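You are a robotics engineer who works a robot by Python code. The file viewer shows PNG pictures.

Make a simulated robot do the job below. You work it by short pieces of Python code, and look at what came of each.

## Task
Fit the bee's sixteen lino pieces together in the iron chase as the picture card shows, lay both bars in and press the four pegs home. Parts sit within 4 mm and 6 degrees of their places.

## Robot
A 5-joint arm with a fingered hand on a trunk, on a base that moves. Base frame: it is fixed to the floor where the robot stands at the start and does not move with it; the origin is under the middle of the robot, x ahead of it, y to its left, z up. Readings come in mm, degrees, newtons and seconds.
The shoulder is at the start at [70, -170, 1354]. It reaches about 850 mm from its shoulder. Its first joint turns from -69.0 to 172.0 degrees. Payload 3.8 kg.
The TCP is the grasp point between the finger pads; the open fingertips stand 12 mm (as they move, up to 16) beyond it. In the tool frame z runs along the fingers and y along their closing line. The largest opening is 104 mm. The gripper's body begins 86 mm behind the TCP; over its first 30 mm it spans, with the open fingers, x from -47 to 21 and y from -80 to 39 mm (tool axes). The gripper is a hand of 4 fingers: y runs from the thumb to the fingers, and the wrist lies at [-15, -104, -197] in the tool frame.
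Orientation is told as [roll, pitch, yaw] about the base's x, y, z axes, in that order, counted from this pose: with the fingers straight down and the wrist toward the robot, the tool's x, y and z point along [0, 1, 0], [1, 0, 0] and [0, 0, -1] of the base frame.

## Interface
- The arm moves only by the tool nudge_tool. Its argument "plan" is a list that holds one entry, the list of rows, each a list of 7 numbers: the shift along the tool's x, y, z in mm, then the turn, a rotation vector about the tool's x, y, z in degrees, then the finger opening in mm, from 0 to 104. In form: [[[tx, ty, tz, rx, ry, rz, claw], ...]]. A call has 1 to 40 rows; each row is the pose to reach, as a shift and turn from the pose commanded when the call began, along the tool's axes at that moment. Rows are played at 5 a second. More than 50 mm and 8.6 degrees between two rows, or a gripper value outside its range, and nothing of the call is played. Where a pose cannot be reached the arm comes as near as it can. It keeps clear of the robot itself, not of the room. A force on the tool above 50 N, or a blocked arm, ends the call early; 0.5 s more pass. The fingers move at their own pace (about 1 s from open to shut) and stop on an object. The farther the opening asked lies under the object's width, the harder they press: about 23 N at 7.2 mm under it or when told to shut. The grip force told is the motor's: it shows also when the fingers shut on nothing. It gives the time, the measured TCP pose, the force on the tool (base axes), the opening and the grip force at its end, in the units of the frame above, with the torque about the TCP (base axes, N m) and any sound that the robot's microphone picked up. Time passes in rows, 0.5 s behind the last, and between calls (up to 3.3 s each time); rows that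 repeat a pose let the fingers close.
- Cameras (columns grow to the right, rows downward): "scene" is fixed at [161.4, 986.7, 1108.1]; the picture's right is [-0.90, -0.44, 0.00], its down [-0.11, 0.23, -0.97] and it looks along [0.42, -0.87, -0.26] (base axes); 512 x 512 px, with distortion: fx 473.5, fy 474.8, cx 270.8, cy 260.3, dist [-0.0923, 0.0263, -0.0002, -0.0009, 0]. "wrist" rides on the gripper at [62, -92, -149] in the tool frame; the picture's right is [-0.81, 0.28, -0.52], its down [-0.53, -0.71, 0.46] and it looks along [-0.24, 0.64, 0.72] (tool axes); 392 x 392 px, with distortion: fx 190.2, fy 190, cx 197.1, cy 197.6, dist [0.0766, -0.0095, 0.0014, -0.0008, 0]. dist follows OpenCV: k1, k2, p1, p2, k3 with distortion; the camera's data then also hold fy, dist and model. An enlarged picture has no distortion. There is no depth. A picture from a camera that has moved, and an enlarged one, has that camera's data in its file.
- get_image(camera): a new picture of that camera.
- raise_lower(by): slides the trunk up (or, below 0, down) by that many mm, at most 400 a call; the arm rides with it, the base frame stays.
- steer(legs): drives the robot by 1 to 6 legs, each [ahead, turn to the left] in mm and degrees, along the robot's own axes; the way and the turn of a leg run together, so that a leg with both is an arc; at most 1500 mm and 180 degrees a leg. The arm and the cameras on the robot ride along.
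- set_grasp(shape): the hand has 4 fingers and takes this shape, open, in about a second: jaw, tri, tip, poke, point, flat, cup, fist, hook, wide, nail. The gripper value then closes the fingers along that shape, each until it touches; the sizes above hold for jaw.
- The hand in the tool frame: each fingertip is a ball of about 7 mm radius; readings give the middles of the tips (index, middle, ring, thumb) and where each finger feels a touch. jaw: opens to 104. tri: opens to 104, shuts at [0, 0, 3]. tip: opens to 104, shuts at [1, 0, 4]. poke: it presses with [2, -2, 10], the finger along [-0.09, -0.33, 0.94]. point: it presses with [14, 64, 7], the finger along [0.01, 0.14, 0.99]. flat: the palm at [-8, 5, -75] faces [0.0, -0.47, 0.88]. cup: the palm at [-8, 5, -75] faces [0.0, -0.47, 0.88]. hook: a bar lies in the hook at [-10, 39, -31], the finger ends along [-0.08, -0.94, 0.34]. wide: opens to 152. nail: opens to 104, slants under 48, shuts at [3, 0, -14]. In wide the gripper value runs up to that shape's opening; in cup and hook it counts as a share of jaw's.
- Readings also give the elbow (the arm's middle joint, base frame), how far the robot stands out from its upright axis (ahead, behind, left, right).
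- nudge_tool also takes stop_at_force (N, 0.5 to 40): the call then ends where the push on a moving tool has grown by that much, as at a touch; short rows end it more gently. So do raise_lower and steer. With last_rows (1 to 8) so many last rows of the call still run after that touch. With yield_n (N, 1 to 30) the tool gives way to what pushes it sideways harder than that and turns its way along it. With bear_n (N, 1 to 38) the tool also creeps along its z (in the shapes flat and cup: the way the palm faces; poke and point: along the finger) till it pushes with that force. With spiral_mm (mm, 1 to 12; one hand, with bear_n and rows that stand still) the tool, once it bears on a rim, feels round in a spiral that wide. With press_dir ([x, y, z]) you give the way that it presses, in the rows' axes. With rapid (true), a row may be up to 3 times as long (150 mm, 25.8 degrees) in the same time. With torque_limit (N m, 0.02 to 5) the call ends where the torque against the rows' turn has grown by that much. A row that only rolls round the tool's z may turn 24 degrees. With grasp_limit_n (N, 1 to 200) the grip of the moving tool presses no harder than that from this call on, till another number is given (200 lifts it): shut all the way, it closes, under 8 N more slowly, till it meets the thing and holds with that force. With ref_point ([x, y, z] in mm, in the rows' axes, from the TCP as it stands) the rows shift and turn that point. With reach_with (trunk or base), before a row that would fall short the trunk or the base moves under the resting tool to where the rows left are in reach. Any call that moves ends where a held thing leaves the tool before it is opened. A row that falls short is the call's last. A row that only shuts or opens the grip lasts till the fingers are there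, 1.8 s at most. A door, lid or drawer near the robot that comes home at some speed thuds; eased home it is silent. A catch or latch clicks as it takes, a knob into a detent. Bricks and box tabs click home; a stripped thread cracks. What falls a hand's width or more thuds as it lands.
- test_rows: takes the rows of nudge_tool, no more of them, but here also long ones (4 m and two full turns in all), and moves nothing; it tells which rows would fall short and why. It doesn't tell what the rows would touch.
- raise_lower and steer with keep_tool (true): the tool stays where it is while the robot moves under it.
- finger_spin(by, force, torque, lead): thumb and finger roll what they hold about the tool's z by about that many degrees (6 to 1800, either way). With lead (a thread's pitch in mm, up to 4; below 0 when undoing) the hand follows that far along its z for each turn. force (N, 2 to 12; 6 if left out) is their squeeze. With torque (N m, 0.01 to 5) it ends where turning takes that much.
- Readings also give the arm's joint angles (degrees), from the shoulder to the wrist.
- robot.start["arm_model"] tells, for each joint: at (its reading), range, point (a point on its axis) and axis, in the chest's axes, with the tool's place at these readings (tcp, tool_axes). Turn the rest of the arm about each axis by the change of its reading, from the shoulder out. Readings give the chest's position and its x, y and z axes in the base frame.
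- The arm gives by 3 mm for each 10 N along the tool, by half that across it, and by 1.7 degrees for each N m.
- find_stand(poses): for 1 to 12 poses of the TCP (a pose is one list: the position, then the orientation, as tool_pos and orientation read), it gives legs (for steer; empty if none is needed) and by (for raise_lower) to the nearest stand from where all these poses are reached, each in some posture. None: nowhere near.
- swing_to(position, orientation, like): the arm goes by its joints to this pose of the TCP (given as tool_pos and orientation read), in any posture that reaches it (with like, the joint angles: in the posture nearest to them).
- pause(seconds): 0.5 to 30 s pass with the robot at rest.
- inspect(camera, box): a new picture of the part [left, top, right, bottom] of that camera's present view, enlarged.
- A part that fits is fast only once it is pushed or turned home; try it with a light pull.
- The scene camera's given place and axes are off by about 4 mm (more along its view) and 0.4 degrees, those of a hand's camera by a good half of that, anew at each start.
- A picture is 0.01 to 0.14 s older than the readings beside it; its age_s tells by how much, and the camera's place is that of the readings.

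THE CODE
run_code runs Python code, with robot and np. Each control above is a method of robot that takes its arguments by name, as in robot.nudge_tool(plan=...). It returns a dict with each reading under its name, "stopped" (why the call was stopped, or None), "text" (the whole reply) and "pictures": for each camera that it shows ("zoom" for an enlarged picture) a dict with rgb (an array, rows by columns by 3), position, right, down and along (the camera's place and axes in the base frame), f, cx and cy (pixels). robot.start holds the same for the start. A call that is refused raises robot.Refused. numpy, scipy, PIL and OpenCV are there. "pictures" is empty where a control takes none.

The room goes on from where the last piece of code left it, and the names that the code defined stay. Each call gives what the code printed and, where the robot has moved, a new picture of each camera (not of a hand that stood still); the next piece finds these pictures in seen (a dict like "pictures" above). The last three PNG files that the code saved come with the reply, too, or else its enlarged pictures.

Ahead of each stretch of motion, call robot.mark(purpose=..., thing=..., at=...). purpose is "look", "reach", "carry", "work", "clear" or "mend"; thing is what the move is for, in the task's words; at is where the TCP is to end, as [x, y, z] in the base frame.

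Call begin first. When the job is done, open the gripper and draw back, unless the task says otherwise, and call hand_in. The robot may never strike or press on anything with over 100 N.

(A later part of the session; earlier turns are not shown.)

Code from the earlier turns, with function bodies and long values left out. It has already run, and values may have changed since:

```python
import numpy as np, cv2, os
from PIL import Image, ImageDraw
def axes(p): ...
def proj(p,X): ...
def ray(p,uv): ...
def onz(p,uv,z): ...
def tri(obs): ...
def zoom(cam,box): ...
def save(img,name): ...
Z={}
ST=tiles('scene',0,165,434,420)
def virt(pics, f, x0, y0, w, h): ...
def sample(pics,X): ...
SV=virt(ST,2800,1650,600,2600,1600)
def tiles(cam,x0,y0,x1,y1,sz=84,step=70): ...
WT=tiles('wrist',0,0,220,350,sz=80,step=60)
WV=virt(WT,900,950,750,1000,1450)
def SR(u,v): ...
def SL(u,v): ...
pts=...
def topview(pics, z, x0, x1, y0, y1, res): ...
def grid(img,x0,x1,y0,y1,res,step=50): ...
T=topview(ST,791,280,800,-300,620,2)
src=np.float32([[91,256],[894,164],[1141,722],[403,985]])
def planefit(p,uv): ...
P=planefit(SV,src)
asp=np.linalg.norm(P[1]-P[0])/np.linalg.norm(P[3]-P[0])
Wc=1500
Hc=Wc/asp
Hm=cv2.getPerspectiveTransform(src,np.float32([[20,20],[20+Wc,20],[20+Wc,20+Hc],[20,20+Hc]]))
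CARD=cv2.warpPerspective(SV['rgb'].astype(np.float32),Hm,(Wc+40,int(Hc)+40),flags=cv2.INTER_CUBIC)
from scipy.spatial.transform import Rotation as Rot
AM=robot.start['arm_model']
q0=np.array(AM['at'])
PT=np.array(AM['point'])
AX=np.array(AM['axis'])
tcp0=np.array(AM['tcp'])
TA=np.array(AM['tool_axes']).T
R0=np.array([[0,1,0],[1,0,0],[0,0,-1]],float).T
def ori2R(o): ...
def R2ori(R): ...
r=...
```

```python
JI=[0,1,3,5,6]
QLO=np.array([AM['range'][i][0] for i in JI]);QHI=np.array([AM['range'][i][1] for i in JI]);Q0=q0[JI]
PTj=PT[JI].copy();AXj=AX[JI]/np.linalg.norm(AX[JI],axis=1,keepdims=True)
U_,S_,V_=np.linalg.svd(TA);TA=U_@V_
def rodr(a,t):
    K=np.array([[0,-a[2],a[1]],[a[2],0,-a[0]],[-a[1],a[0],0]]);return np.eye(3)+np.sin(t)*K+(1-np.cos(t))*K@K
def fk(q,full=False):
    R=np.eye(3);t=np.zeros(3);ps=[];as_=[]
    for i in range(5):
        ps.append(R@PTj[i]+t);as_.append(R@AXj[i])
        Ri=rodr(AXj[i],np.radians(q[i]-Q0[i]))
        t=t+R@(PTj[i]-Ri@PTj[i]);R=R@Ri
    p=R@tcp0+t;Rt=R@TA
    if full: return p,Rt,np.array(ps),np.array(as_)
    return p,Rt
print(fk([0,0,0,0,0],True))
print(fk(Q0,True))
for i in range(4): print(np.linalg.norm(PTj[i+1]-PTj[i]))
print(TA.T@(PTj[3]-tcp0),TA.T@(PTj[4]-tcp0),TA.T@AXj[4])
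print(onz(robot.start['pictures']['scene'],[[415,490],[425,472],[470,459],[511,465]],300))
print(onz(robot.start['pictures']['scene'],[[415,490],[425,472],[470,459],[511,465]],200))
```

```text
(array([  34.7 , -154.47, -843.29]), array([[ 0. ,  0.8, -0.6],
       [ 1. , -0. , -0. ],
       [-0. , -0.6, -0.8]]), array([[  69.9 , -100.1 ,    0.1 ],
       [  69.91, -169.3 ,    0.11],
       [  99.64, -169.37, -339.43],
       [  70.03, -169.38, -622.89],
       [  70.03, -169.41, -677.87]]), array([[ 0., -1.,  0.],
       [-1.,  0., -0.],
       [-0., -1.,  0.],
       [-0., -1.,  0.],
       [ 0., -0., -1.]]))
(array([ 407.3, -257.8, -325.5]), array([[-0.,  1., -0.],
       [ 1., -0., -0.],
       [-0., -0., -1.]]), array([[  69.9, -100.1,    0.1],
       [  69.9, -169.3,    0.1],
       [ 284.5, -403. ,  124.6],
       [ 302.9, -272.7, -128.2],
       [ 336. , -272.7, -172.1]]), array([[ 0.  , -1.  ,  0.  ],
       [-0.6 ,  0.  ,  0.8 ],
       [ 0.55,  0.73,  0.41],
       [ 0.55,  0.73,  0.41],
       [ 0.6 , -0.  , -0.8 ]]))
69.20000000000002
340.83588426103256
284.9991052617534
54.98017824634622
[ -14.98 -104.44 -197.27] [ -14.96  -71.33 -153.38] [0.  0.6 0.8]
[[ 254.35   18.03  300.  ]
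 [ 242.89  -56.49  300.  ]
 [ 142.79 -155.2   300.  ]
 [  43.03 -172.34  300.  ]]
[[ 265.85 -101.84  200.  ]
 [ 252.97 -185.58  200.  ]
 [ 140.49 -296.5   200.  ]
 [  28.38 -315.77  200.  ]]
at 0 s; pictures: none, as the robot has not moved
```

```python
SH=np.array([69.9,-169.3,0.1])
def fkv(Q):
    # vectorised
    Q=np.atleast_2d(Q);N=len(Q)
    R=np.tile(np.eye(3),(N,1,1));t=np.zeros((N,3));ps=[]
    for i in range(5):
        ps.append(R@PTj[i]+t)
        Ri=Rot.from_rotvec(np.radians(Q[:,i]-Q0[i])[:,None]*AXj[i]).as_matrix()
        t=t+np.einsum('nij,nj->ni',R,PTj[i]-Ri@PTj[i]);R=R@Ri
    return R@tcp0+t,R@TA,np.stack(ps,1)
WT_=TA.T@(PTj[3]-tcp0);A7=TA.T@AXj[4]
Rz0=fk([0,0,0,0,0])[1]
def wrap(a): return (a+180)%360-180
def ik_branch(P,R,sn,s2):
    # P (N,3) chest frame, R (N,3,3) -> q, residual (mm)
    W=P+R@WT_;a=R@A7;d=W-SH
    n=np.cross(d,a);nn=np.linalg.norm(n,axis=1);n=sn*n/np.maximum(nn,1e-9)[:,None]
    q2=s2*np.arccos(np.clip(-n[:,1],-1,1))
    # n = Ry(-q1) @ (0,-cos q2, sin q2) = (-sin q1 sin q2, -cos q2, cos q1 sin q2)
    q1=np.arctan2(-n[:,0]*s2,n[:,2]*s2)
    Ru=(Rot.from_rotvec(q1[:,None]*[0,-1,0])*Rot.from_rotvec(q2[:,None]*[-1,0,0])).as_matrix()
    E=SH+Ru@np.array([29.74,0,-339.53])
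    f=np.einsum('nji,nj->ni',Ru,W-E)
    res=np.linalg.norm(f,axis=1)-285.0
    q4=np.arctan2(f[:,0],-f[:,2])-np.arctan2(-29.61,283.46)
    al=np.einsum('nji,nj->ni',Ru,a)
    q6=np.arctan2(al[:,0],-al[:,2])-q4
    Rw=Ru@Rot.from_rotvec((q4+q6)[:,None]*[0,-1,0]).as_matrix()
    M=np.einsum('nji,njk->nik',Rw,R)@Rz0.T
    q7=-np.arctan2(M[:,1,0],M[:,0,0])
    return wrap(np.degrees(np.stack([q1,q2,q4,q6,q7],1))),res
ZS=np.arange(-850,100,5.0)
def ik_z(x,y,R,marg=2):
    out=[]
    P=np.stack([np.full_like(ZS,x),np.full_like(ZS,y),ZS],1);RR=np.tile(R,(len(ZS),1,1))
    for sn in (1,-1):
        for s2 in (1,-1):
            q,res=ik_branch(P,RR,sn,s2)
            for i in np.where((res[:-1]*res[1:]<=0)&(np.abs(res[:-1]-res[1:])<40))[0]:
                z=ZS[i]+5*res[i]/(res[i]-res[i+1])
                qq,rr=ik_branch(np.array([[x,y,z]]),R[None],sn,s2)
                qq=qq[0]
                if abs(rr[0])<1 and (qq>QLO+marg).all() and (qq<QHI-marg).all(): out.append((z,qq))
    return out
print(ik_z(407.3,-257.8,R0))
for ps in range(-120,181,30):
    print('yaw',ps)
    R=ori2R([0,0,ps])
    for x in range(800,249,-75):
        s=''
        for y in range(350,-651,-100):
            o=ik_z(x,y,R)
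            s+='%-16s'%('|'.join('%d/%d'%(z,q[1]) for z,q in o) or '.')
        print(x,s)
```

```text
0 .               .               .               -593/-19        .               .               -206/141        -286/125        -297/118        -238/117|66/133 .               
425 .               .               .               .               -317/-19        .               -298/127        -365/111        -382/105        -348/105        -198/110|-61/118
350 .               .               .               .               .               .               -354/109        -424/96         -443/93         -417/94         -325/98         
275 .               .               .               .               .               .               -402/87         -473/81         -490/82         -466/85         -387/89         
yaw 60
800 .               .               .               .               .               .               .               .               .               .               .               
725 .               .               .               .               .               .               .               .               .               .               .               
650 .               .               .               .               .               .               .               .               .               .               .               
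575 .               .               .               .               .               .               .               .               .               .               .               
500 .               .               .               .               .               .               .               -210/129|41/141 -205/125|35/136 .               .               
425 .               .               .               .               .               .               -275/128        -342/118        -343/113        -273/113        .               
350 .               .               .               .               .               .               -361/116        -413/107        -416/104        -369/104        .               
275 .               .               .               .               .               .               -412/103        .               .               .               -304/99         
yaw 90
800 .               .               .               .               .               .               .               .               .               .               .               
725 .               .               .               .               .               .               .               .               .               .               .               
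650 .               .               .               .               .               .               .               .               .               .               .               
575 .               .               .               .               .               .               .               .               .               .               .               
500 .               .               .               .               .               .               .               .               .               .               .               
425 .               .               .               .               .               .               -193/138|-78/141-311/128|83/142 -309/124        -182/123        .               
350 .               .               .               .               .               .               -345/128|69/142 -400/120        .               .               .               
275 .               .               .               .               .               -59/142         .               .               .               .               .               
yaw 120
800 .               .               .               .               .               .               .               .               .               .               .               
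725 .               .               .               .               .               .               .               .               .               .               .               
650 .               .               .               .               .               .               .               .               .               .               .               
575 .               .               .               .               .               .               .               .               .               .               .               
500 .               .               .               .               .               .               .               .               .               .               .               
425 .               .               .               .               .               .               .               -327/140        .               .               .               
350 .               .               .               .               .               .               -340/142        .               .               .               .               
275 .               .               .               .               .               .               80/144          .               .               .               .               
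yaw 150
800 .               .               .               .               .               .               .               .               .               .               .               
725 .               .               .               .               .               .               .               .               .               .               .               
650 .               .               .               .               .               .               .               .               .               .               .               
575 .               .               .               .               .               .               .               .               .               .               .               
500 .               .               .               .               .               .               .               .               .               .               .               
425 .               .               .               .               .               .               .               .               .               .               .               
350 .               .               .               .               .               .               .               .               .               .               .               
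275 .               .               .               .               .               .               .               .               .               .               .               
yaw 180
800 .               .               .               .               .               .               .               .               .               .               .               
725 .               .               .               .               .               .               .               .               .               .               .               
650 .               .               .               .               .               .               .               .               .               .               .               
575 .               .               .               .               .               .               .               .               .               .               .               
500 .               .               .               .               -491/-12        .               .               -472/15         .               .               .               
425 .               .               .               .               .               .               .               .               .               -403/36         .               
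350 .               .               .               .               .               .               .               .               .               .               -349/49         
275 .               .               .               .               .               .               .               .               .               .               .
at 0 s; pictures: none, as the robot has not moved
```

```python
print(ik_z(407.3,-257.8,R0))
yaws=[-120,-90,-60,-45,-30,-15,0,15,30,45,60,90]
W_,H_=460,400
im=Image.new('RGB',(W_*4,H_*3),'white');d=ImageDraw.Draw(im)
for k,ps in enumerate(yaws):
    ox,oy=(k%4)*W_,(k//4)*H_
    d.text((ox+5,oy+2),'yaw %d'%ps,fill='black')
    R=ori2R([0,0,ps])
    for i,x in enumerate(range(800,249,-50)):
        d.text((ox+2,oy+30+i*30),str(x),fill='blue')
        for j,y in enumerate(range(350,-651,-75)):
            if i==0:d.text((ox+30+j*30,oy+14),str(y),fill='blue')
            o=[s for s in ik_z(x,y,R) if s[0]<-120]
            for m,(z,q) in enumerate(o[:2]):
                d.text((ox+30+j*30,oy+28+i*30+m*10),'%d'%(-z),fill='green' if q[1]<60 else 'red')
im.save('ws.png')
```

```text
[(np.float64(-325.521730992401), array([-52.99, 136.43, 137.61, -47.61, 136.43]))]
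at 0 s; pictures: ws.png
```

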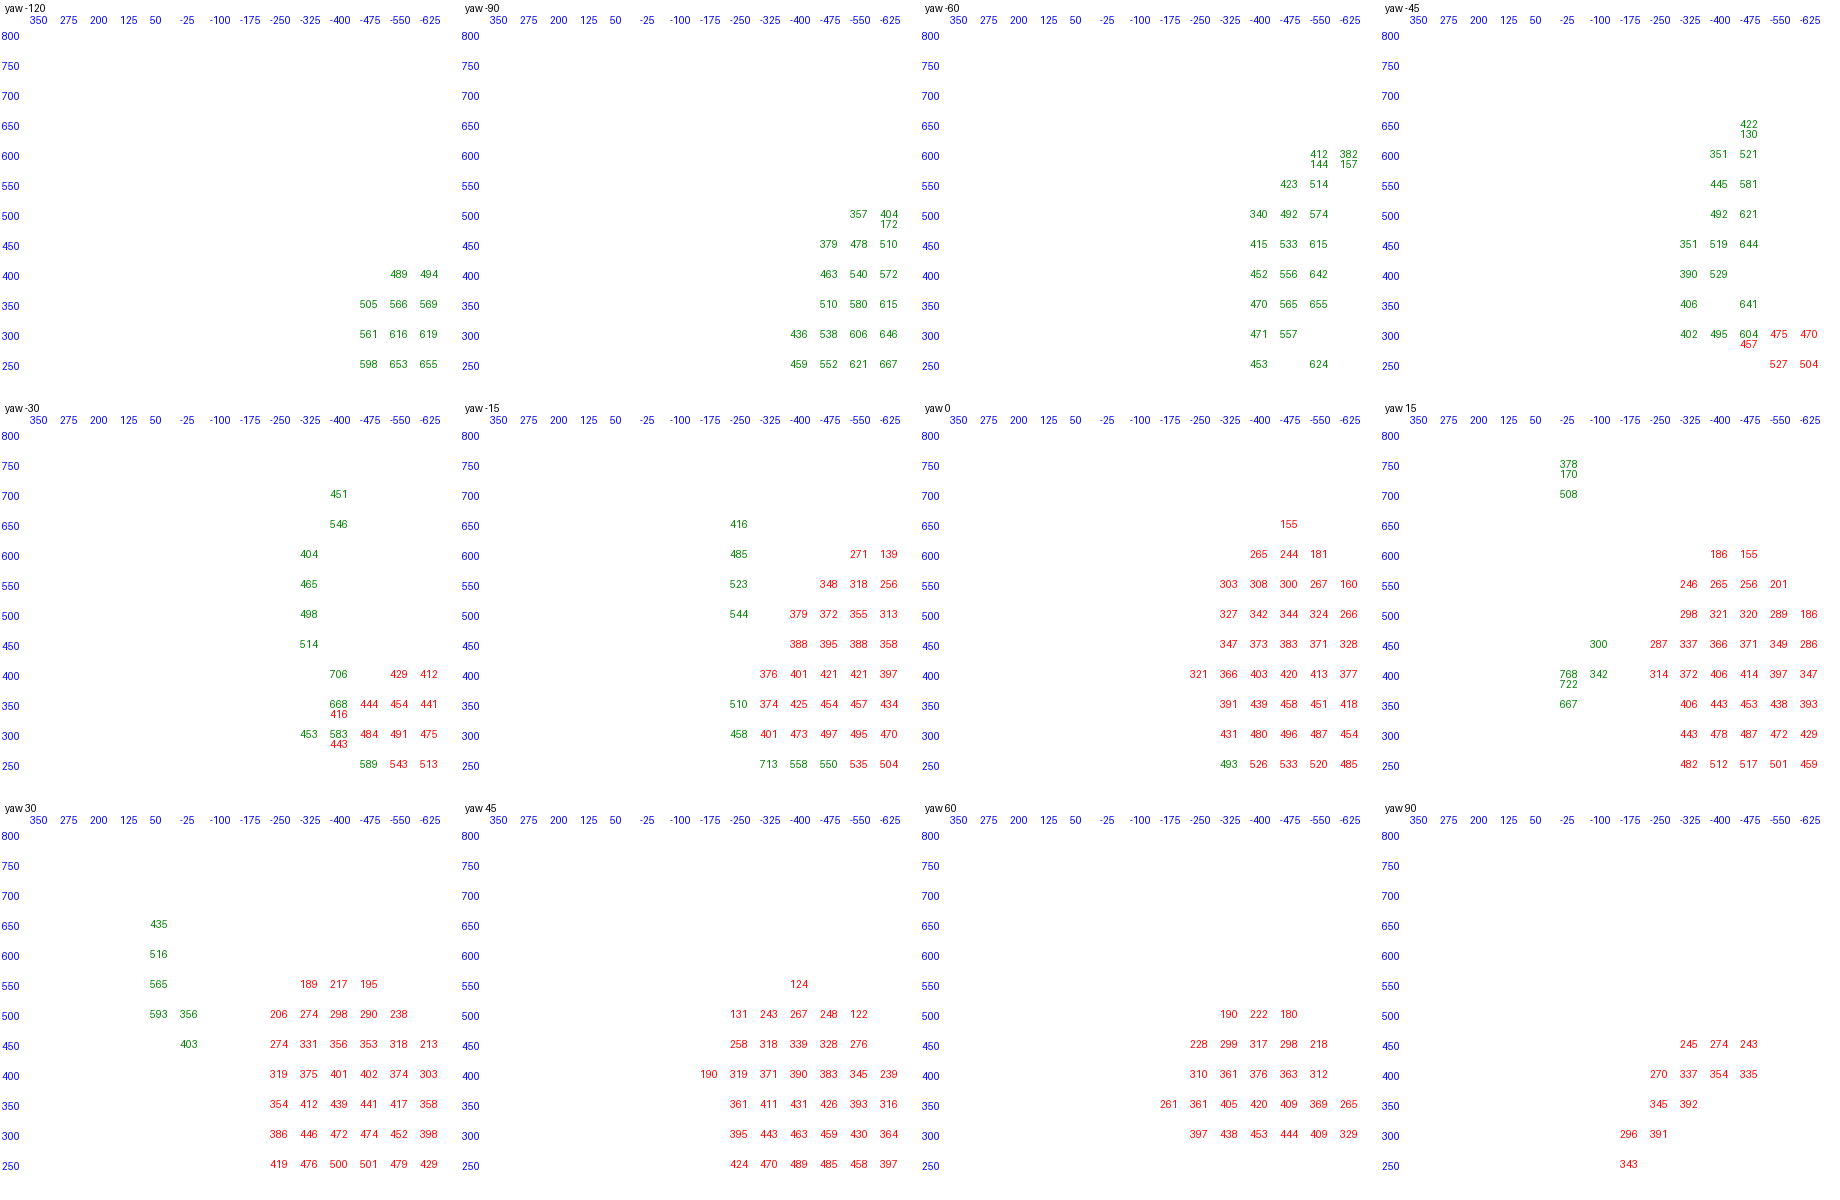

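```python
import time
yaws=[-180,-150,-120,-105,-90,-75,-60,-45,-30,-15,0,15,30,60,90,105]
W_,H_=440,400
im=Image.new('RGB',(W_*4,H_*4),'white');d=ImageDraw.Draw(im)
for k,ps in enumerate(yaws):
    ox,oy=(k%4)*W_,(k//4)*H_
    d.text((ox+5,oy+2),'yaw %d'%ps,fill='black')
    R=ori2R([0,0,ps])
    for i,x in enumerate(range(600,-251,-50)):
        d.text((ox+2,oy+30+i*20),str(x),fill='blue')
        for j,y in enumerate(range(-300,-901,-50)):
            if i==0:d.text((ox+30+j*30,oy+14),str(y),fill='blue')
            o=[s for s in ik_z(x,y,R) if s[0]<-150]
            for m,(z,q) in enumerate(o[:2]):
                d.text((ox+30+j*30,oy+28+i*20+m*9),'%d'%(-z),fill='green' if q[4]<0 else 'red')
im.save('ws.png')
a=zoom('scene',[355,95,445,185]);b=zoom('scene',[340,0,512,190])
save(np.concatenate([a['rgb'],b['rgb']],1),'hand.png')
```

```text
at 0 s; pictures: ws.png, hand.png
```

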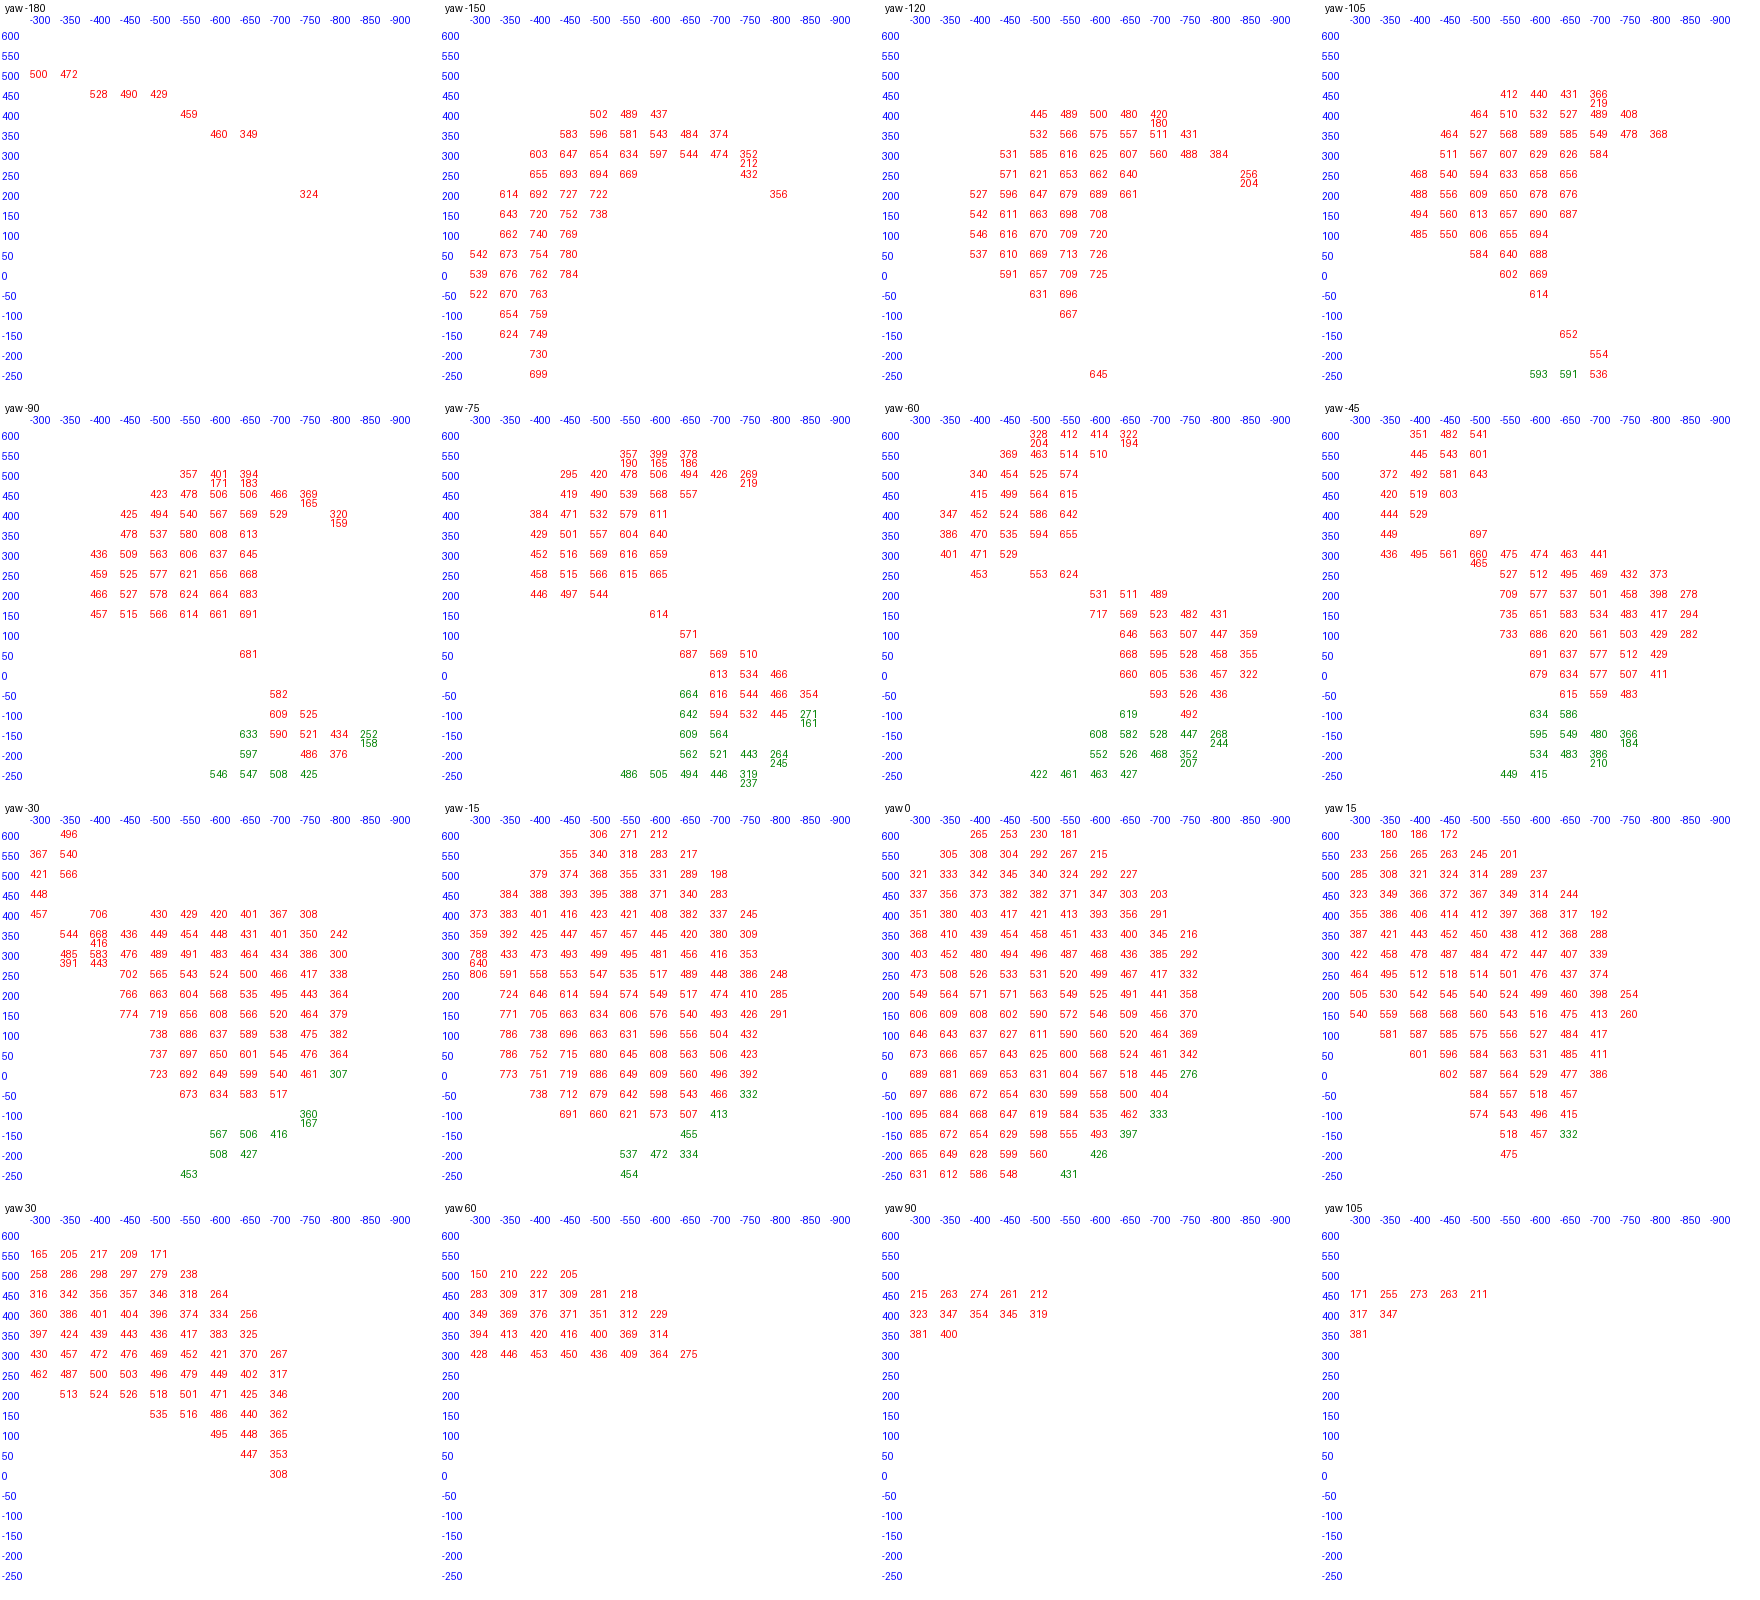

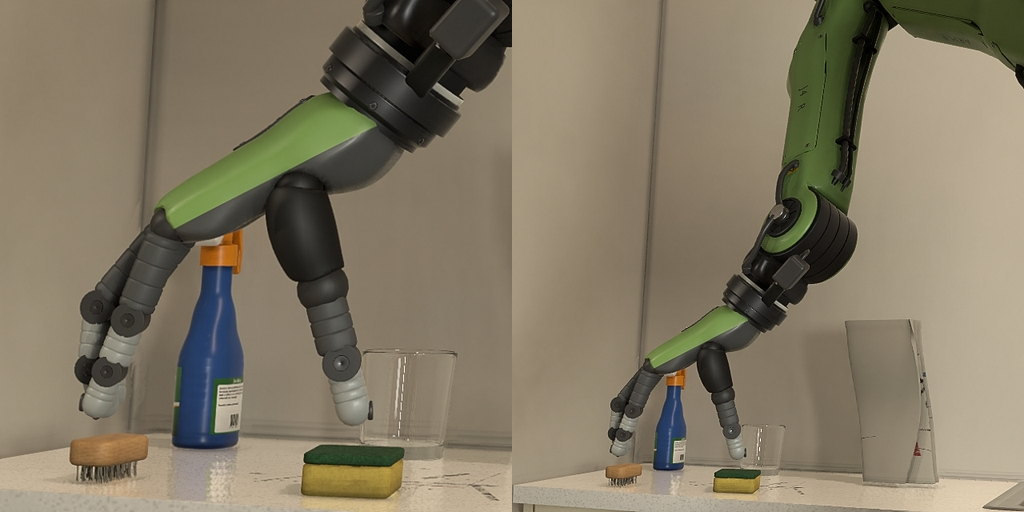

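```python
for dz in (2,3,5,10,20,-5,-20):
    r=robot.test_rows(plan=[[[0,0,dz,0,0,0,100]]]); print(dz,r['would fall short'] if 'would fall short' in r else r['text'][:60])
def rel_row(p0,Ra,p,R,claw):
    return list(map(float,np.r_[Ra.T@(p-p0),Rot.from_matrix(Ra.T@R).as_rotvec(degrees=True),claw]))
pa,Ra=fk(Q0)
for (x,y,ps) in [(300,-500,0),(300,-550,-90),(300,-650,30),(300,-600,-140)]:
    o=ik_z(x,y,ori2R([0,0,ps]));print(o)
    qt=o[0][1]
    rows=[rel_row(pa,Ra,*fk(Q0+(qt-Q0)*s),100) for s in np.linspace(0,1,41)[1:]]
    r=robot.test_rows(plan=[rows]);print(r['text'][:400])
sp=robot.start['pictures']['scene']
print('counter foot',onz(sp,[[392,378],[450,395],[511,411]],0))
print('desk foot',onz(sp,[[378,505],[345,495]],0))
```

```text
2 every row is in reach
fingertips at the last pose, as now be
3 every row is in reach
fingertips at the last pose, as now be
5 every row is in reach
fingertips at the last pose, as now be
10 row 1 (row 1: the arm can't take that pose from this posture; short by 8.0 mm and 0.0 degrees; no clear posture reaches the last pose from here; with reach_with the robot looks for a place from which the rows are in reach)
20 row 1 (row 1: the arm can't take that pose from this posture; short by 18.0 mm and 0.0 degrees; no clear posture reaches the last pose from here; it does with the tool turned by [21.0, -21.0, 0.0] degrees about the base axes; with reach_with the robot looks for a place from which the rows are in reach)
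-5 every row is in reach
fingertips at the last pose, as now be
-20 row 1 (row 1: the arm can't take that pose from this posture; short by 19.0 mm and 0.0 degrees; no clear posture reaches the last pose from here; with reach_with the robot looks for a place from which the rows are in reach)
[(np.float64(-496.07773054834695), array([-53.  ,  77.04,  92.91,  -2.91,  77.04]))]
every row is in reach
fingertips at the last pose, as now bent (base frame): [[358.0, -494.0, 855.0], [359.0, -511.0, 854.0], [359.0, -528.0, 858.0], [241.0, -500.0, 856.0]]
[(np.float64(-606.6100805929028), array([-11.27,  37.54,  72.42, -63.44,  96.84]))]
every row is in reach
fingertips at the last pose, as now bent (base frame): [[306.0, -608.0, 744.0], [289.0, -609.0, 743.0], [272.0, -609.0, 747.0], [300.0, -491.0, 745.0]]
[(np.float64(-370.1697193988846), array([-56.03,  92.66,  49.4 ,  58.13,  68.03]))]
every row is in reach
fingertips at the last pose, as now bent (base frame): [[347.0, -616.0, 981.0], [357.0, -630.0, 980.0], [365.0, -645.0, 984.0], [249.0, -680.0, 982.0]]
[(np.float64(-613.6400893834322), array([ 23.31,  35.08,  22.56, -70.24, 118.73]))]
every row is in reach
fingertips at the last pose, as now bent (base frame): [[260.0, -642.0, 737.0], [248.0, -630.0, 736.0], [237.0, -617.0, 740.0], [345.0, -562.0, 738.0]]
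counter foot [[  520.8  -1048.18     0.  ]
 [  251.62 -1003.25     0.  ]
 [   -0.58  -974.79     0.  ]]
desk foot [[ 382.57 -226.74    0.  ]
 [ 489.69 -225.21    0.  ]]
at 0 s; pictures: scene, wrist
```

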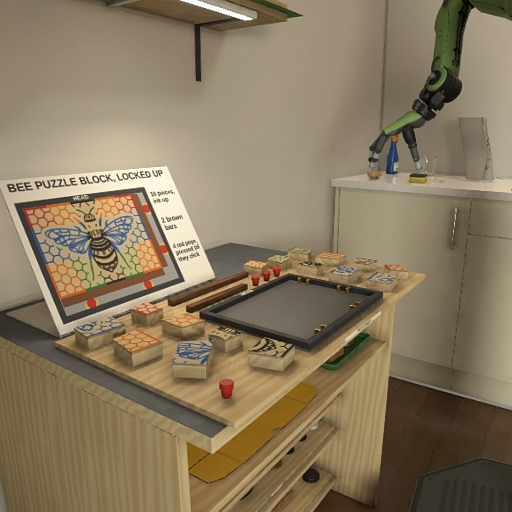

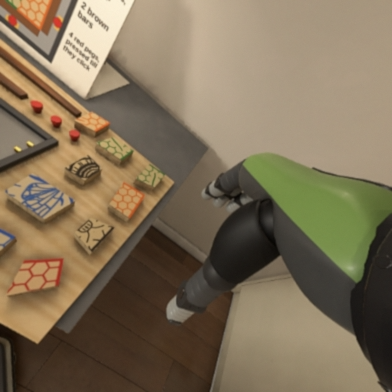

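```python
a=zoom('scene',[150,300,362,512]);b=zoom('scene',[330,330,512,512]);c=zoom('scene',[100,0,330,230])
save(np.concatenate([a['rgb'],b['rgb'],c['rgb']],1),'desk.png')
Z['da']=a;Z['db']=b;Z['dc']=c
g=CARD[60:970,60:760].copy()
hsv=cv2.cvtColor(np.clip(g,0,255).astype(np.uint8),cv2.COLOR_RGB2LAB).astype(np.float32)
ch=cv2.GaussianBlur(hsv,(0,0),1.5)
e=np.stack([(ch[...,1]-128)*8+60,(ch[...,2]-140)*6+20,(ch[...,0]-110)*3],-1)
save(cv2.resize(np.concatenate([g,e],1),None,fx=1.4,fy=1.4,interpolation=cv2.INTER_CUBIC),'cardz.png')
```

```text
at 0 s; pictures: desk.png, cardz.png
```

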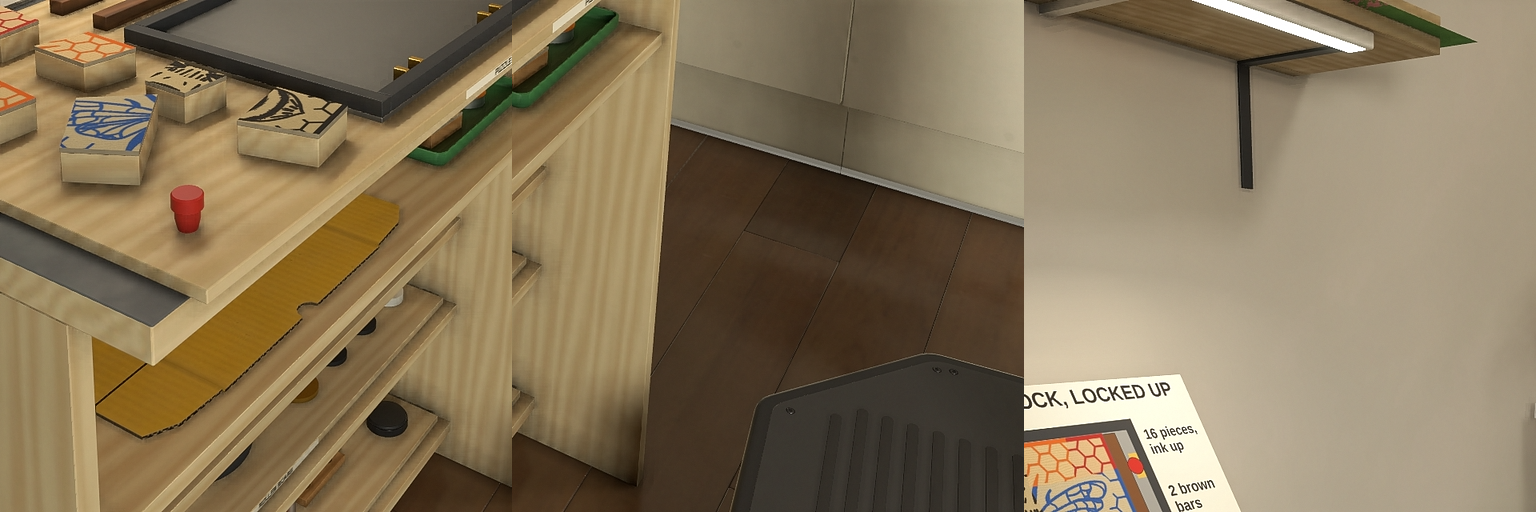

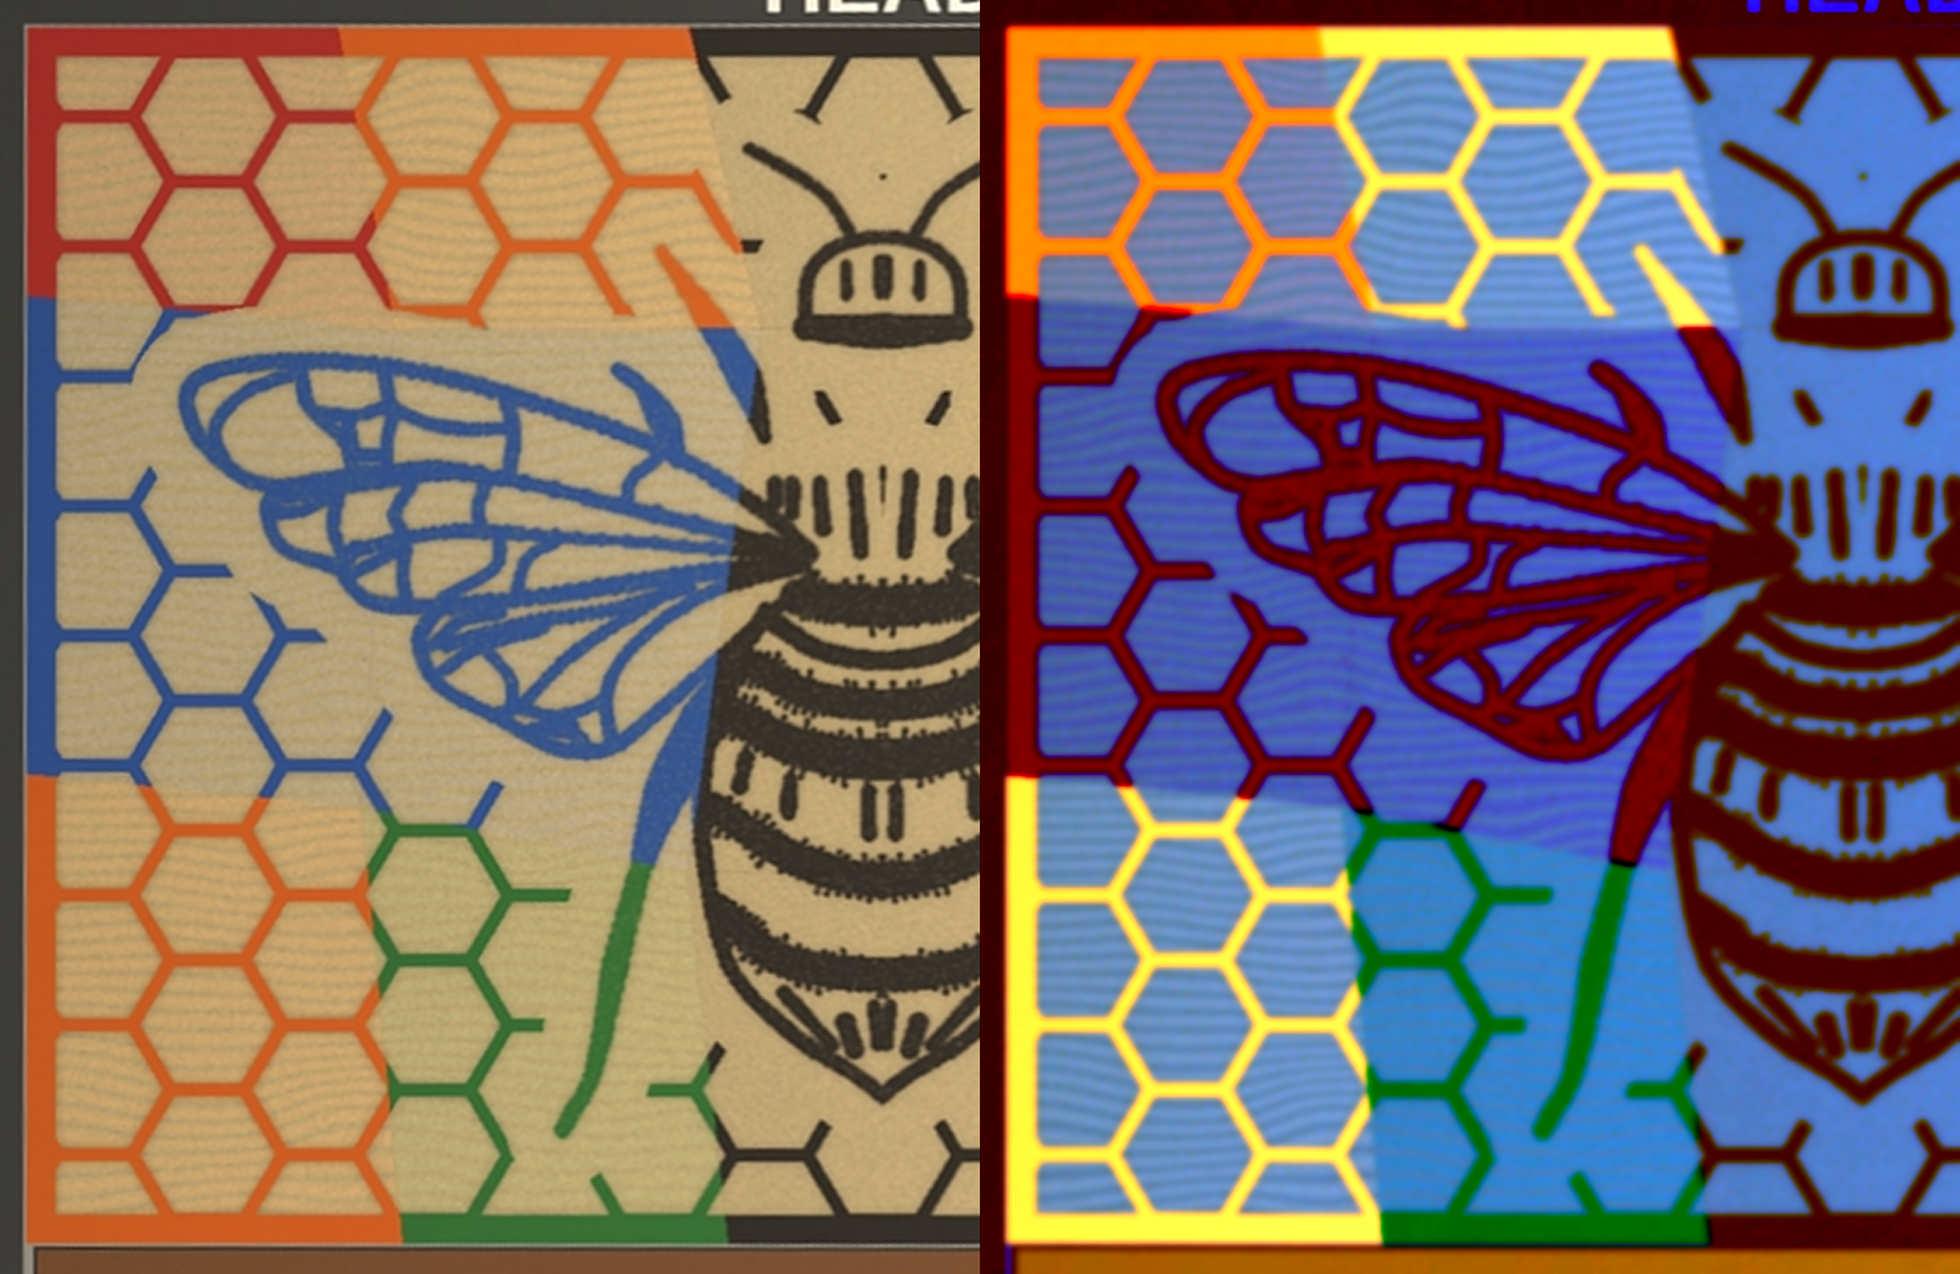

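```python
from scipy.ndimage import map_coordinates
CX=691.0; SC=4.84   # card px per mm
def c2m(u,v): return np.array([(u-79.3)/SC,-(v-79.3)/SC])   # chase frame: a right, b up, origin top-left inner corner
Vp=dict(A0=(79.3,79.3),A1=(302.9,79.3),A2=(552.9,79.3),B0=(79.3,271.4),B1=(340,289.3),B2=(604.3,294.3),M2=(579.5,475),C0=(79.3,614.3),C1=(317.9,637.9),C2=(551.4,680),D0=(79.3,947.9),D1=(347.9,947.9),D2=(580,947.9))
for k in list(Vp): Vp[k+'r']=(2*CX-Vp[k][0],Vp[k][1])
PD={'redL':'A0 A1 B1 B0','orTL':'A1 A2 B2 B1','head':'A2 A2r B2r B2','orTR':'A2r A1r B1r B2r','redR':'A1r A0r B0r B1r',
'boL':'B0 B1 C1 C0','biL':'B1 B2 C2 C1','thor':'B2 B2r M2r M2','abd':'M2 M2r C2r C2','biR':'B2r B1r C1r C2r','boR':'B1r B0r C0r C1r',
'orBL':'C0 C1 D1 D0','grL':'C1 C2 D2 D1','tail':'C2 C2r D2r D2','grR':'C2r C1r D1r D2r','orBR':'C1r C0r D0r D1r'}
def centroid(P):
    x,y=P[:,0],P[:,1];x1,y1=np.roll(x,-1),np.roll(y,-1);c=x*y1-x1*y
    return np.array([((x+x1)*c).sum(),((y+y1)*c).sum()])/(3*c.sum())
def build_polys():
    global POLY,CEN,LOC
    POLY={k:np.array([c2m(*Vp[n]) for n in v.split()]) for k,v in PD.items()}
    CEN={k:centroid(P) for k,P in POLY.items()}
    LOC={k:POLY[k]-CEN[k] for k in POLY}
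build_polys()
def R2(a): a=np.radians(a);return np.array([[np.cos(a),-np.sin(a)],[np.sin(a),np.cos(a)]])
RES=4.0;HW=55
ga=(np.arange(int(2*HW*RES))-HW*RES)/RES
GA,GB=np.meshgrid(ga,-ga)
GL=np.stack([GA.ravel(),GB.ravel()],1);NG=len(ga)
def shrink(P,d):
    out=[];n=len(P);c=P.mean(0);L=[]
    for i in range(n):
        e=P[(i+1)%n]-P[i];nn=np.array([e[1],-e[0]])/np.linalg.norm(e)
        if nn@(P[i]-c)<0: nn=-nn
        L.append((nn,nn@P[i]-d))
    for i in range(n):
        out.append(np.linalg.solve([L[i-1][0],L[i][0]],[L[i-1][1],L[i][1]]))
    return np.array(out)
def l2px(P): return np.stack([(P[:,0]+HW)*RES,(HW-P[:,1])*RES],1)
def px2l(U): return np.stack([U[:,0]/RES-HW,HW-U[:,1]/RES],1)
def pmask(P):
    m=np.zeros((NG,NG),np.uint8);cv2.fillPoly(m,[np.round(l2px(P)*16).astype(np.int32)],255,shift=4);return m
def gray(k,im):
    w=[0,0.6,0.4] if k[:2] in('or','re') else [0.6,0.4,0]
    return (im@np.array(w)).astype(np.float32)
def build_templates():
    global TPL,MSK
    TPL={};MSK={}
    for k in POLY:
        q=GL+CEN[k];u=q[:,0]*SC+79.3;v=-q[:,1]*SC+79.3
        TPL[k]=np.stack([map_coordinates(CARD[:,:,i],[v,u],order=1) for i in range(3)],1).reshape(NG,NG,3)
        MSK[k]=pmask(shrink(LOC[k],1.2))
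build_templates()
# piece pose: (x,y,th): world = (x,y)+R2(th)@local ; th=-90 means HEAD toward +x
def patch(pics,pose,z):
    w=GL@R2(pose[2]).T+pose[:2]
    return sample(pics,np.c_[w,np.full(len(w),z)]).reshape(NG,NG,3)
spots=[(750,450),(735,345),(655,465),(640,360),(550,455),(545,372),(450,388),(700,-22),(668,-95),(650,-203),(575,-83),(555,-187),(477,-68),(460,-172),(385,-52),(375,-147)]
found={}
for sp_ in spots:
    im=patch(ST,np.array([sp_[0],sp_[1],0.]),791); im=cv2.resize(im.astype(np.float32),None,fx=.25,fy=.25,interpolation=cv2.INTER_AREA)
    im=cv2.copyMakeBorder(im,10,10,10,10,cv2.BORDER_REPLICATE)
    best=[]
    for k in POLY:
        t=cv2.resize(TPL[k].astype(np.float32),None,fx=.25,fy=.25,interpolation=cv2.INTER_AREA);m=cv2.resize(MSK[k],None,fx=.25,fy=.25,interpolation=cv2.INTER_AREA)
        b=(-1,)
        for a in range(0,360,3):
            M=cv2.getRotationMatrix2D((54.6,54.6),a,1)
            tt=cv2.warpAffine(t,M,(110,110));mm=(cv2.warpAffine(m,M,(110,110))>200).astype(np.float32)
            r=cv2.matchTemplate(im,tt,cv2.TM_CCOEFF_NORMED,mask=np.dstack([mm]*3))
            _,v,_,l=cv2.minMaxLoc(r)
            if v>b[0]: b=(v,k,a,l)
        best.append(b)
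    best.sort(reverse=True);v,k,a,l=best[0]
    found[k]=np.array([sp_[0]+l[0]-10,sp_[1]-(l[1]-10),a],float)
    print(sp_,k,round(v,2),found[k],'rot',wrap(a+98.4),'| 2nd',best[1][1],round(best[1][0],2))
```

```text
(750, 450) boL 0.89 [752. 448. 345.] rot 83.39999999999998 | 2nd boR 0.42
(735, 345) redL 0.96 [737. 343. 351.] rot 89.39999999999998 | 2nd redR 0.77
(655, 465) orBR 0.91 [657. 462. 255.] rot -6.600000000000023 | 2nd redL 0.9
(640, 360) orTR 0.92 [641. 359. 168.] rot -93.60000000000002 | 2nd orTL 0.7
(550, 455) biL 0.91 [553. 453. 213.] rot -48.60000000000002 | 2nd thor 0.3
(545, 372) thor 0.95 [546. 374. 351.] rot 89.39999999999998 | 2nd head 0.33
(450, 388) tail 0.96 [453. 389. 270.] rot 8.399999999999977 | 2nd head 0.45
(700, -22) orTL 0.92 [697. -24. 174.] rot -87.60000000000002 | 2nd orTR 0.68
(668, -95) grL 0.93 [ 667. -100.  351.] rot 89.39999999999998 | 2nd grR 0.53
(650, -203) grR 0.93 [ 652. -202.   90.] rot -171.60000000000002 | 2nd redR 0.47
(575, -83) abd 0.91 [573. -84. 171.] rot -90.60000000000002 | 2nd thor 0.41
(555, -187) orBL 0.88 [ 558. -187.   90.] rot -171.60000000000002 | 2nd redR 0.78
(477, -68) biR 0.92 [479. -69. 165.] rot -96.60000000000002 | 2nd thor 0.29
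(460, -172) head 0.96 [ 462. -173.  171.] rot -90.60000000000002 | 2nd grR 0.4
(385, -52) boR 0.94 [384. -52. 354.] rot 92.39999999999998 | 2nd redR 0.42
(375, -147) redR 0.93 [ 375. -147.  297.] rot 35.39999999999998 | 2nd redL 0.81
at 0 s; pictures: none, as the robot has not moved
```

```python
from scipy.optimize import least_squares
POSE={k:v.copy() for k,v in found.items()}
def corrected(pics,c):
    # c: 3 translation (camera axes), 3 rotvec deg (camera axes)
    out=[]
    for p in pics:
        A=axes(p);q=dict(p);q['position']=np.array(p['position'])+A.T@c[:3]
        A2=(A.T@Rot.from_rotvec(c[3:],degrees=True).as_matrix()).T
        q['right'],q['down'],q['along']=A2;out.append(q)
    return out
def reg(pics,k,pose,z,mode=cv2.MOTION_AFFINE,search=16,extra=None,rots=(0,)):
    # returns world points (on plane z) at which the template's corners are seen
    im=patch(pics,pose,z);valid=cv2.erode((im.sum(2)>1).astype(np.uint8),np.ones((7,7)))
    g=gray(k,im);t=gray(k,TPL[k]);m=MSK[k].copy()
    if extra is not None: m=m&extra
    W=np.eye(2,3,dtype=np.float32)
    if search:
        s=int(search*RES/2);g2=cv2.copyMakeBorder(cv2.pyrDown(g),s,s,s,s,cv2.BORDER_REPLICATE);best=(-2,)
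        for a in rots:
            M=cv2.getRotationMatrix2D((NG/2,NG/2),a,1)
            t2=cv2.pyrDown(cv2.warpAffine(t,M,(NG,NG)));m2=(cv2.pyrDown(cv2.warpAffine(m,M,(NG,NG)))>200).astype(np.float32)
            r=np.nan_to_num(cv2.matchTemplate(g2,t2,cv2.TM_CCOEFF_NORMED,mask=m2),posinf=0,neginf=0);_,v,_,l=cv2.minMaxLoc(r)
            if v>best[0]:
                M[:,2]+=2*(np.array(l)-s);best=(v,M.astype(np.float32))
        W=best[1]
    # ECC: use image as 'template' so that the mask applies to the card piece
    Wi=cv2.invertAffineTransform(W).astype(np.float32)
    for sg,md in ((2.5,cv2.MOTION_EUCLIDEAN),(1.2,mode)):
        vm=cv2.warpAffine(valid*255,Wi,(NG,NG),flags=cv2.INTER_NEAREST)
        cc,Wi=cv2.findTransformECC(cv2.GaussianBlur(g,(0,0),sg),cv2.GaussianBlur(t,(0,0),sg),Wi,md,(3,60,1e-5),m&vm,1)
    W=cv2.invertAffineTransform(Wi)
    L=LOC[k]*0.7
    U=l2px(L)@W[:,:2].T+W[:,2]
    w=px2l(U)@R2(pose[2]).T+pose[:2]
    return cc,np.c_[w,np.full(len(w),z)],(m&vm).sum()/max(1,MSK[k].sum())
def fitpose(L,w):
    a=L-L.mean(0);b=w[:,:2]-w[:,:2].mean(0)
    th=np.degrees(np.arctan2((a[:,0]*b[:,1]-a[:,1]*b[:,0]).sum(),(a*b).sum()))
    t=w[:,:2].mean(0)-R2(th)@L.mean(0)
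    return np.r_[t,th],np.sqrt((b**2).sum()/(a**2).sum())
OBS=[]  # (view id, piece, normalised image coords)
def ncoord(p,X):
    c=(X-np.array(p['position']))@axes(p).T;return c[:,:2]/c[:,2:]
VIEW={'S':ST[0],'W0':WT[0]}
for k in POLY:
    for it in range(2):
        cc,w,fr=reg(ST,k,POSE[k],791,search=5 if it==0 else 0)
        POSE[k],s=fitpose(LOC[k]*0.7,w)
    OBS.append(('S',k,ncoord(ST[0],w)))
    print(k,round(cc,3),POSE[k],round(s,3),end=' | ')
    if POSE[k][1]<0 and k!='boR':
        cc,w,fr=reg(WT,k,POSE[k],791,search=20)
        p_,s=fitpose(LOC[k]*0.7,w);print(round(cc,3),p_,round(s,3),end='')
        OBS.append(('W0',k,ncoord(WT[0],w)))
    print()
```

```text
redL 0.997 [737.1  343.06  -9.19] 1.023 | 
orTL 0.979 [697.37 -24.1  173.36] 1.015 | 0.992 [681.99 -12.26 173.93] 1.005
head 0.977 [ 462.24 -172.78  171.55] 1.006 | 0.992 [ 449.21 -165.05  172.18] 1.006
orTR 0.993 [641.44 358.68 168.67] 1.014 | 
redR 0.987 [ 374.6  -146.68  -61.8 ] 1.005 | 0.998 [ 361.9  -140.44  -61.31] 1.004
boL 0.995 [751.86 447.59 -13.59] 1.018 | 
biL 0.996 [ 552.66  453.56 -147.65] 1.014 | 
thor 0.999 [546.36 373.87  -9.37] 1.011 | 
abd 0.963 [572.83 -84.34 169.65] 1.012 | 0.99 [558.8  -74.22 170.23] 1.006
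biR 0.985 [478.62 -69.16 165.27] 1.004 | 0.998 [465.34 -60.69 165.68] 1.005
boR 0.99 [384.26 -51.95  -5.18] 1.002 | 
orBL 0.975 [ 558.16 -187.31   88.58] 1.012 | 0.997 [ 544.46 -177.75   89.35] 1.01
grL 0.977 [667.46 -99.62  -8.42] 1.013 | 0.973 [652.67 -88.11  -8.11] 1.007
tail 0.999 [452.67 388.67 -90.1 ] 1.012 | 
grR 0.972 [ 651.93 -202.36   88.81] 1.015 | 0.993 [ 637.46 -191.02   89.47] 1.009
orBR 0.998 [ 656.5   462.42 -105.35] 1.017 |
at 0 s; pictures: none, as the robot has not moved
```

```python
TY=-8.4
def w2t(X): X=np.atleast_2d(X); return np.c_[X[:,:2]@R2(TY),X[:,2:]]
for z in (150,180,210,240,270):
    P=onz(Z['db'],[[223,510],[243,405],[256,395],[413,353],[511,367]],z);print(z,P[:,:2].round().tolist(),np.hypot(P[:,0],P[:,1]).round())
print('desk foot',w2t(onz(Z['db'],[[126,485],[0,432]],0)))
print('desk top corner',w2t(onz(Z['da'],[[153,328],[188,298]],758)))
print('board',w2t(onz(Z['da'],[[206,293]],770)),w2t(onz(SV,[[2577,683],[346,1092]],770)))
print('counter',w2t(onz(Z['db'],[[160,122],[511,220]],0)))
# wall line from wrist view
print('wall',w2t(onz(WV,[[770,850],[990,1040]],80)))
print('card foot',w2t(onz(SV,[[381,1053],[1324,703]],760)))
for X in (700,750,800,850): 
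    v=ray(Z['dc'],[[452,42],[415,50],[220,64]]);o=Z['dc']['position'];n=np.r_[R2(TY)@[1,0],0]
    print(X,w2t(o+v*((X-o@n)/(v@n))[:,None]).round().tolist())
```

```text
150 [[267.0, -62.0], [273.0, -217.0], [263.0, -238.0], [113.0, -387.0], [14.0, -410.0]] [274. 348. 355. 403. 410.]
180 [[264.0, -29.0], [269.0, -179.0], [260.0, -200.0], [114.0, -344.0], [18.0, -366.0]] [266. 323. 328. 362. 366.]
210 [[261.0, 4.0], [266.0, -141.0], [256.0, -162.0], [116.0, -301.0], [23.0, -322.0]] [261. 301. 303. 322. 323.]
240 [[257.0, 37.0], [262.0, -104.0], [253.0, -123.0], [118.0, -258.0], [27.0, -278.0]] [260. 282. 282. 283. 280.]
270 [[254.0, 69.0], [259.0, -66.0], [250.0, -85.0], [119.0, -215.0], [32.0, -235.0]] [263. 267. 264. 246. 237.]
desk foot [[ 416.73 -155.02    0.  ]
 [ 573.53 -147.03    0.  ]]
desk top corner [[346.89 640.57 758.  ]
 [348.46 611.09 758.  ]]
board [[332.18 615.9  770.  ]] [[ 330.95 -144.5   770.  ]
 [ 727.28  610.52  770.  ]]
counter [[ 688.62 -980.26    0.  ]
 [ 129.09 -993.58    0.  ]]
wall [[ 998.31 -229.86   80.  ]
 [ 973.75 -646.41   80.  ]]
card foot [[765.1  577.65 760.  ]
 [765.89 149.25 760.  ]]
700 [[700.0, -149.0, 1409.0], [700.0, -67.0, 1386.0], [700.0, 257.0, 1316.0]]
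750 [[750.0, -232.0, 1431.0], [750.0, -145.0, 1406.0], [750.0, 203.0, 1331.0]]
800 [[800.0, -316.0, 1453.0], [800.0, -223.0, 1427.0], [800.0, 149.0, 1346.0]]
850 [[850.0, -400.0, 1475.0], [850.0, -301.0, 1447.0], [850.0, 94.0, 1361.0]]
at 0 s; pictures: none, as the robot has not moved
```

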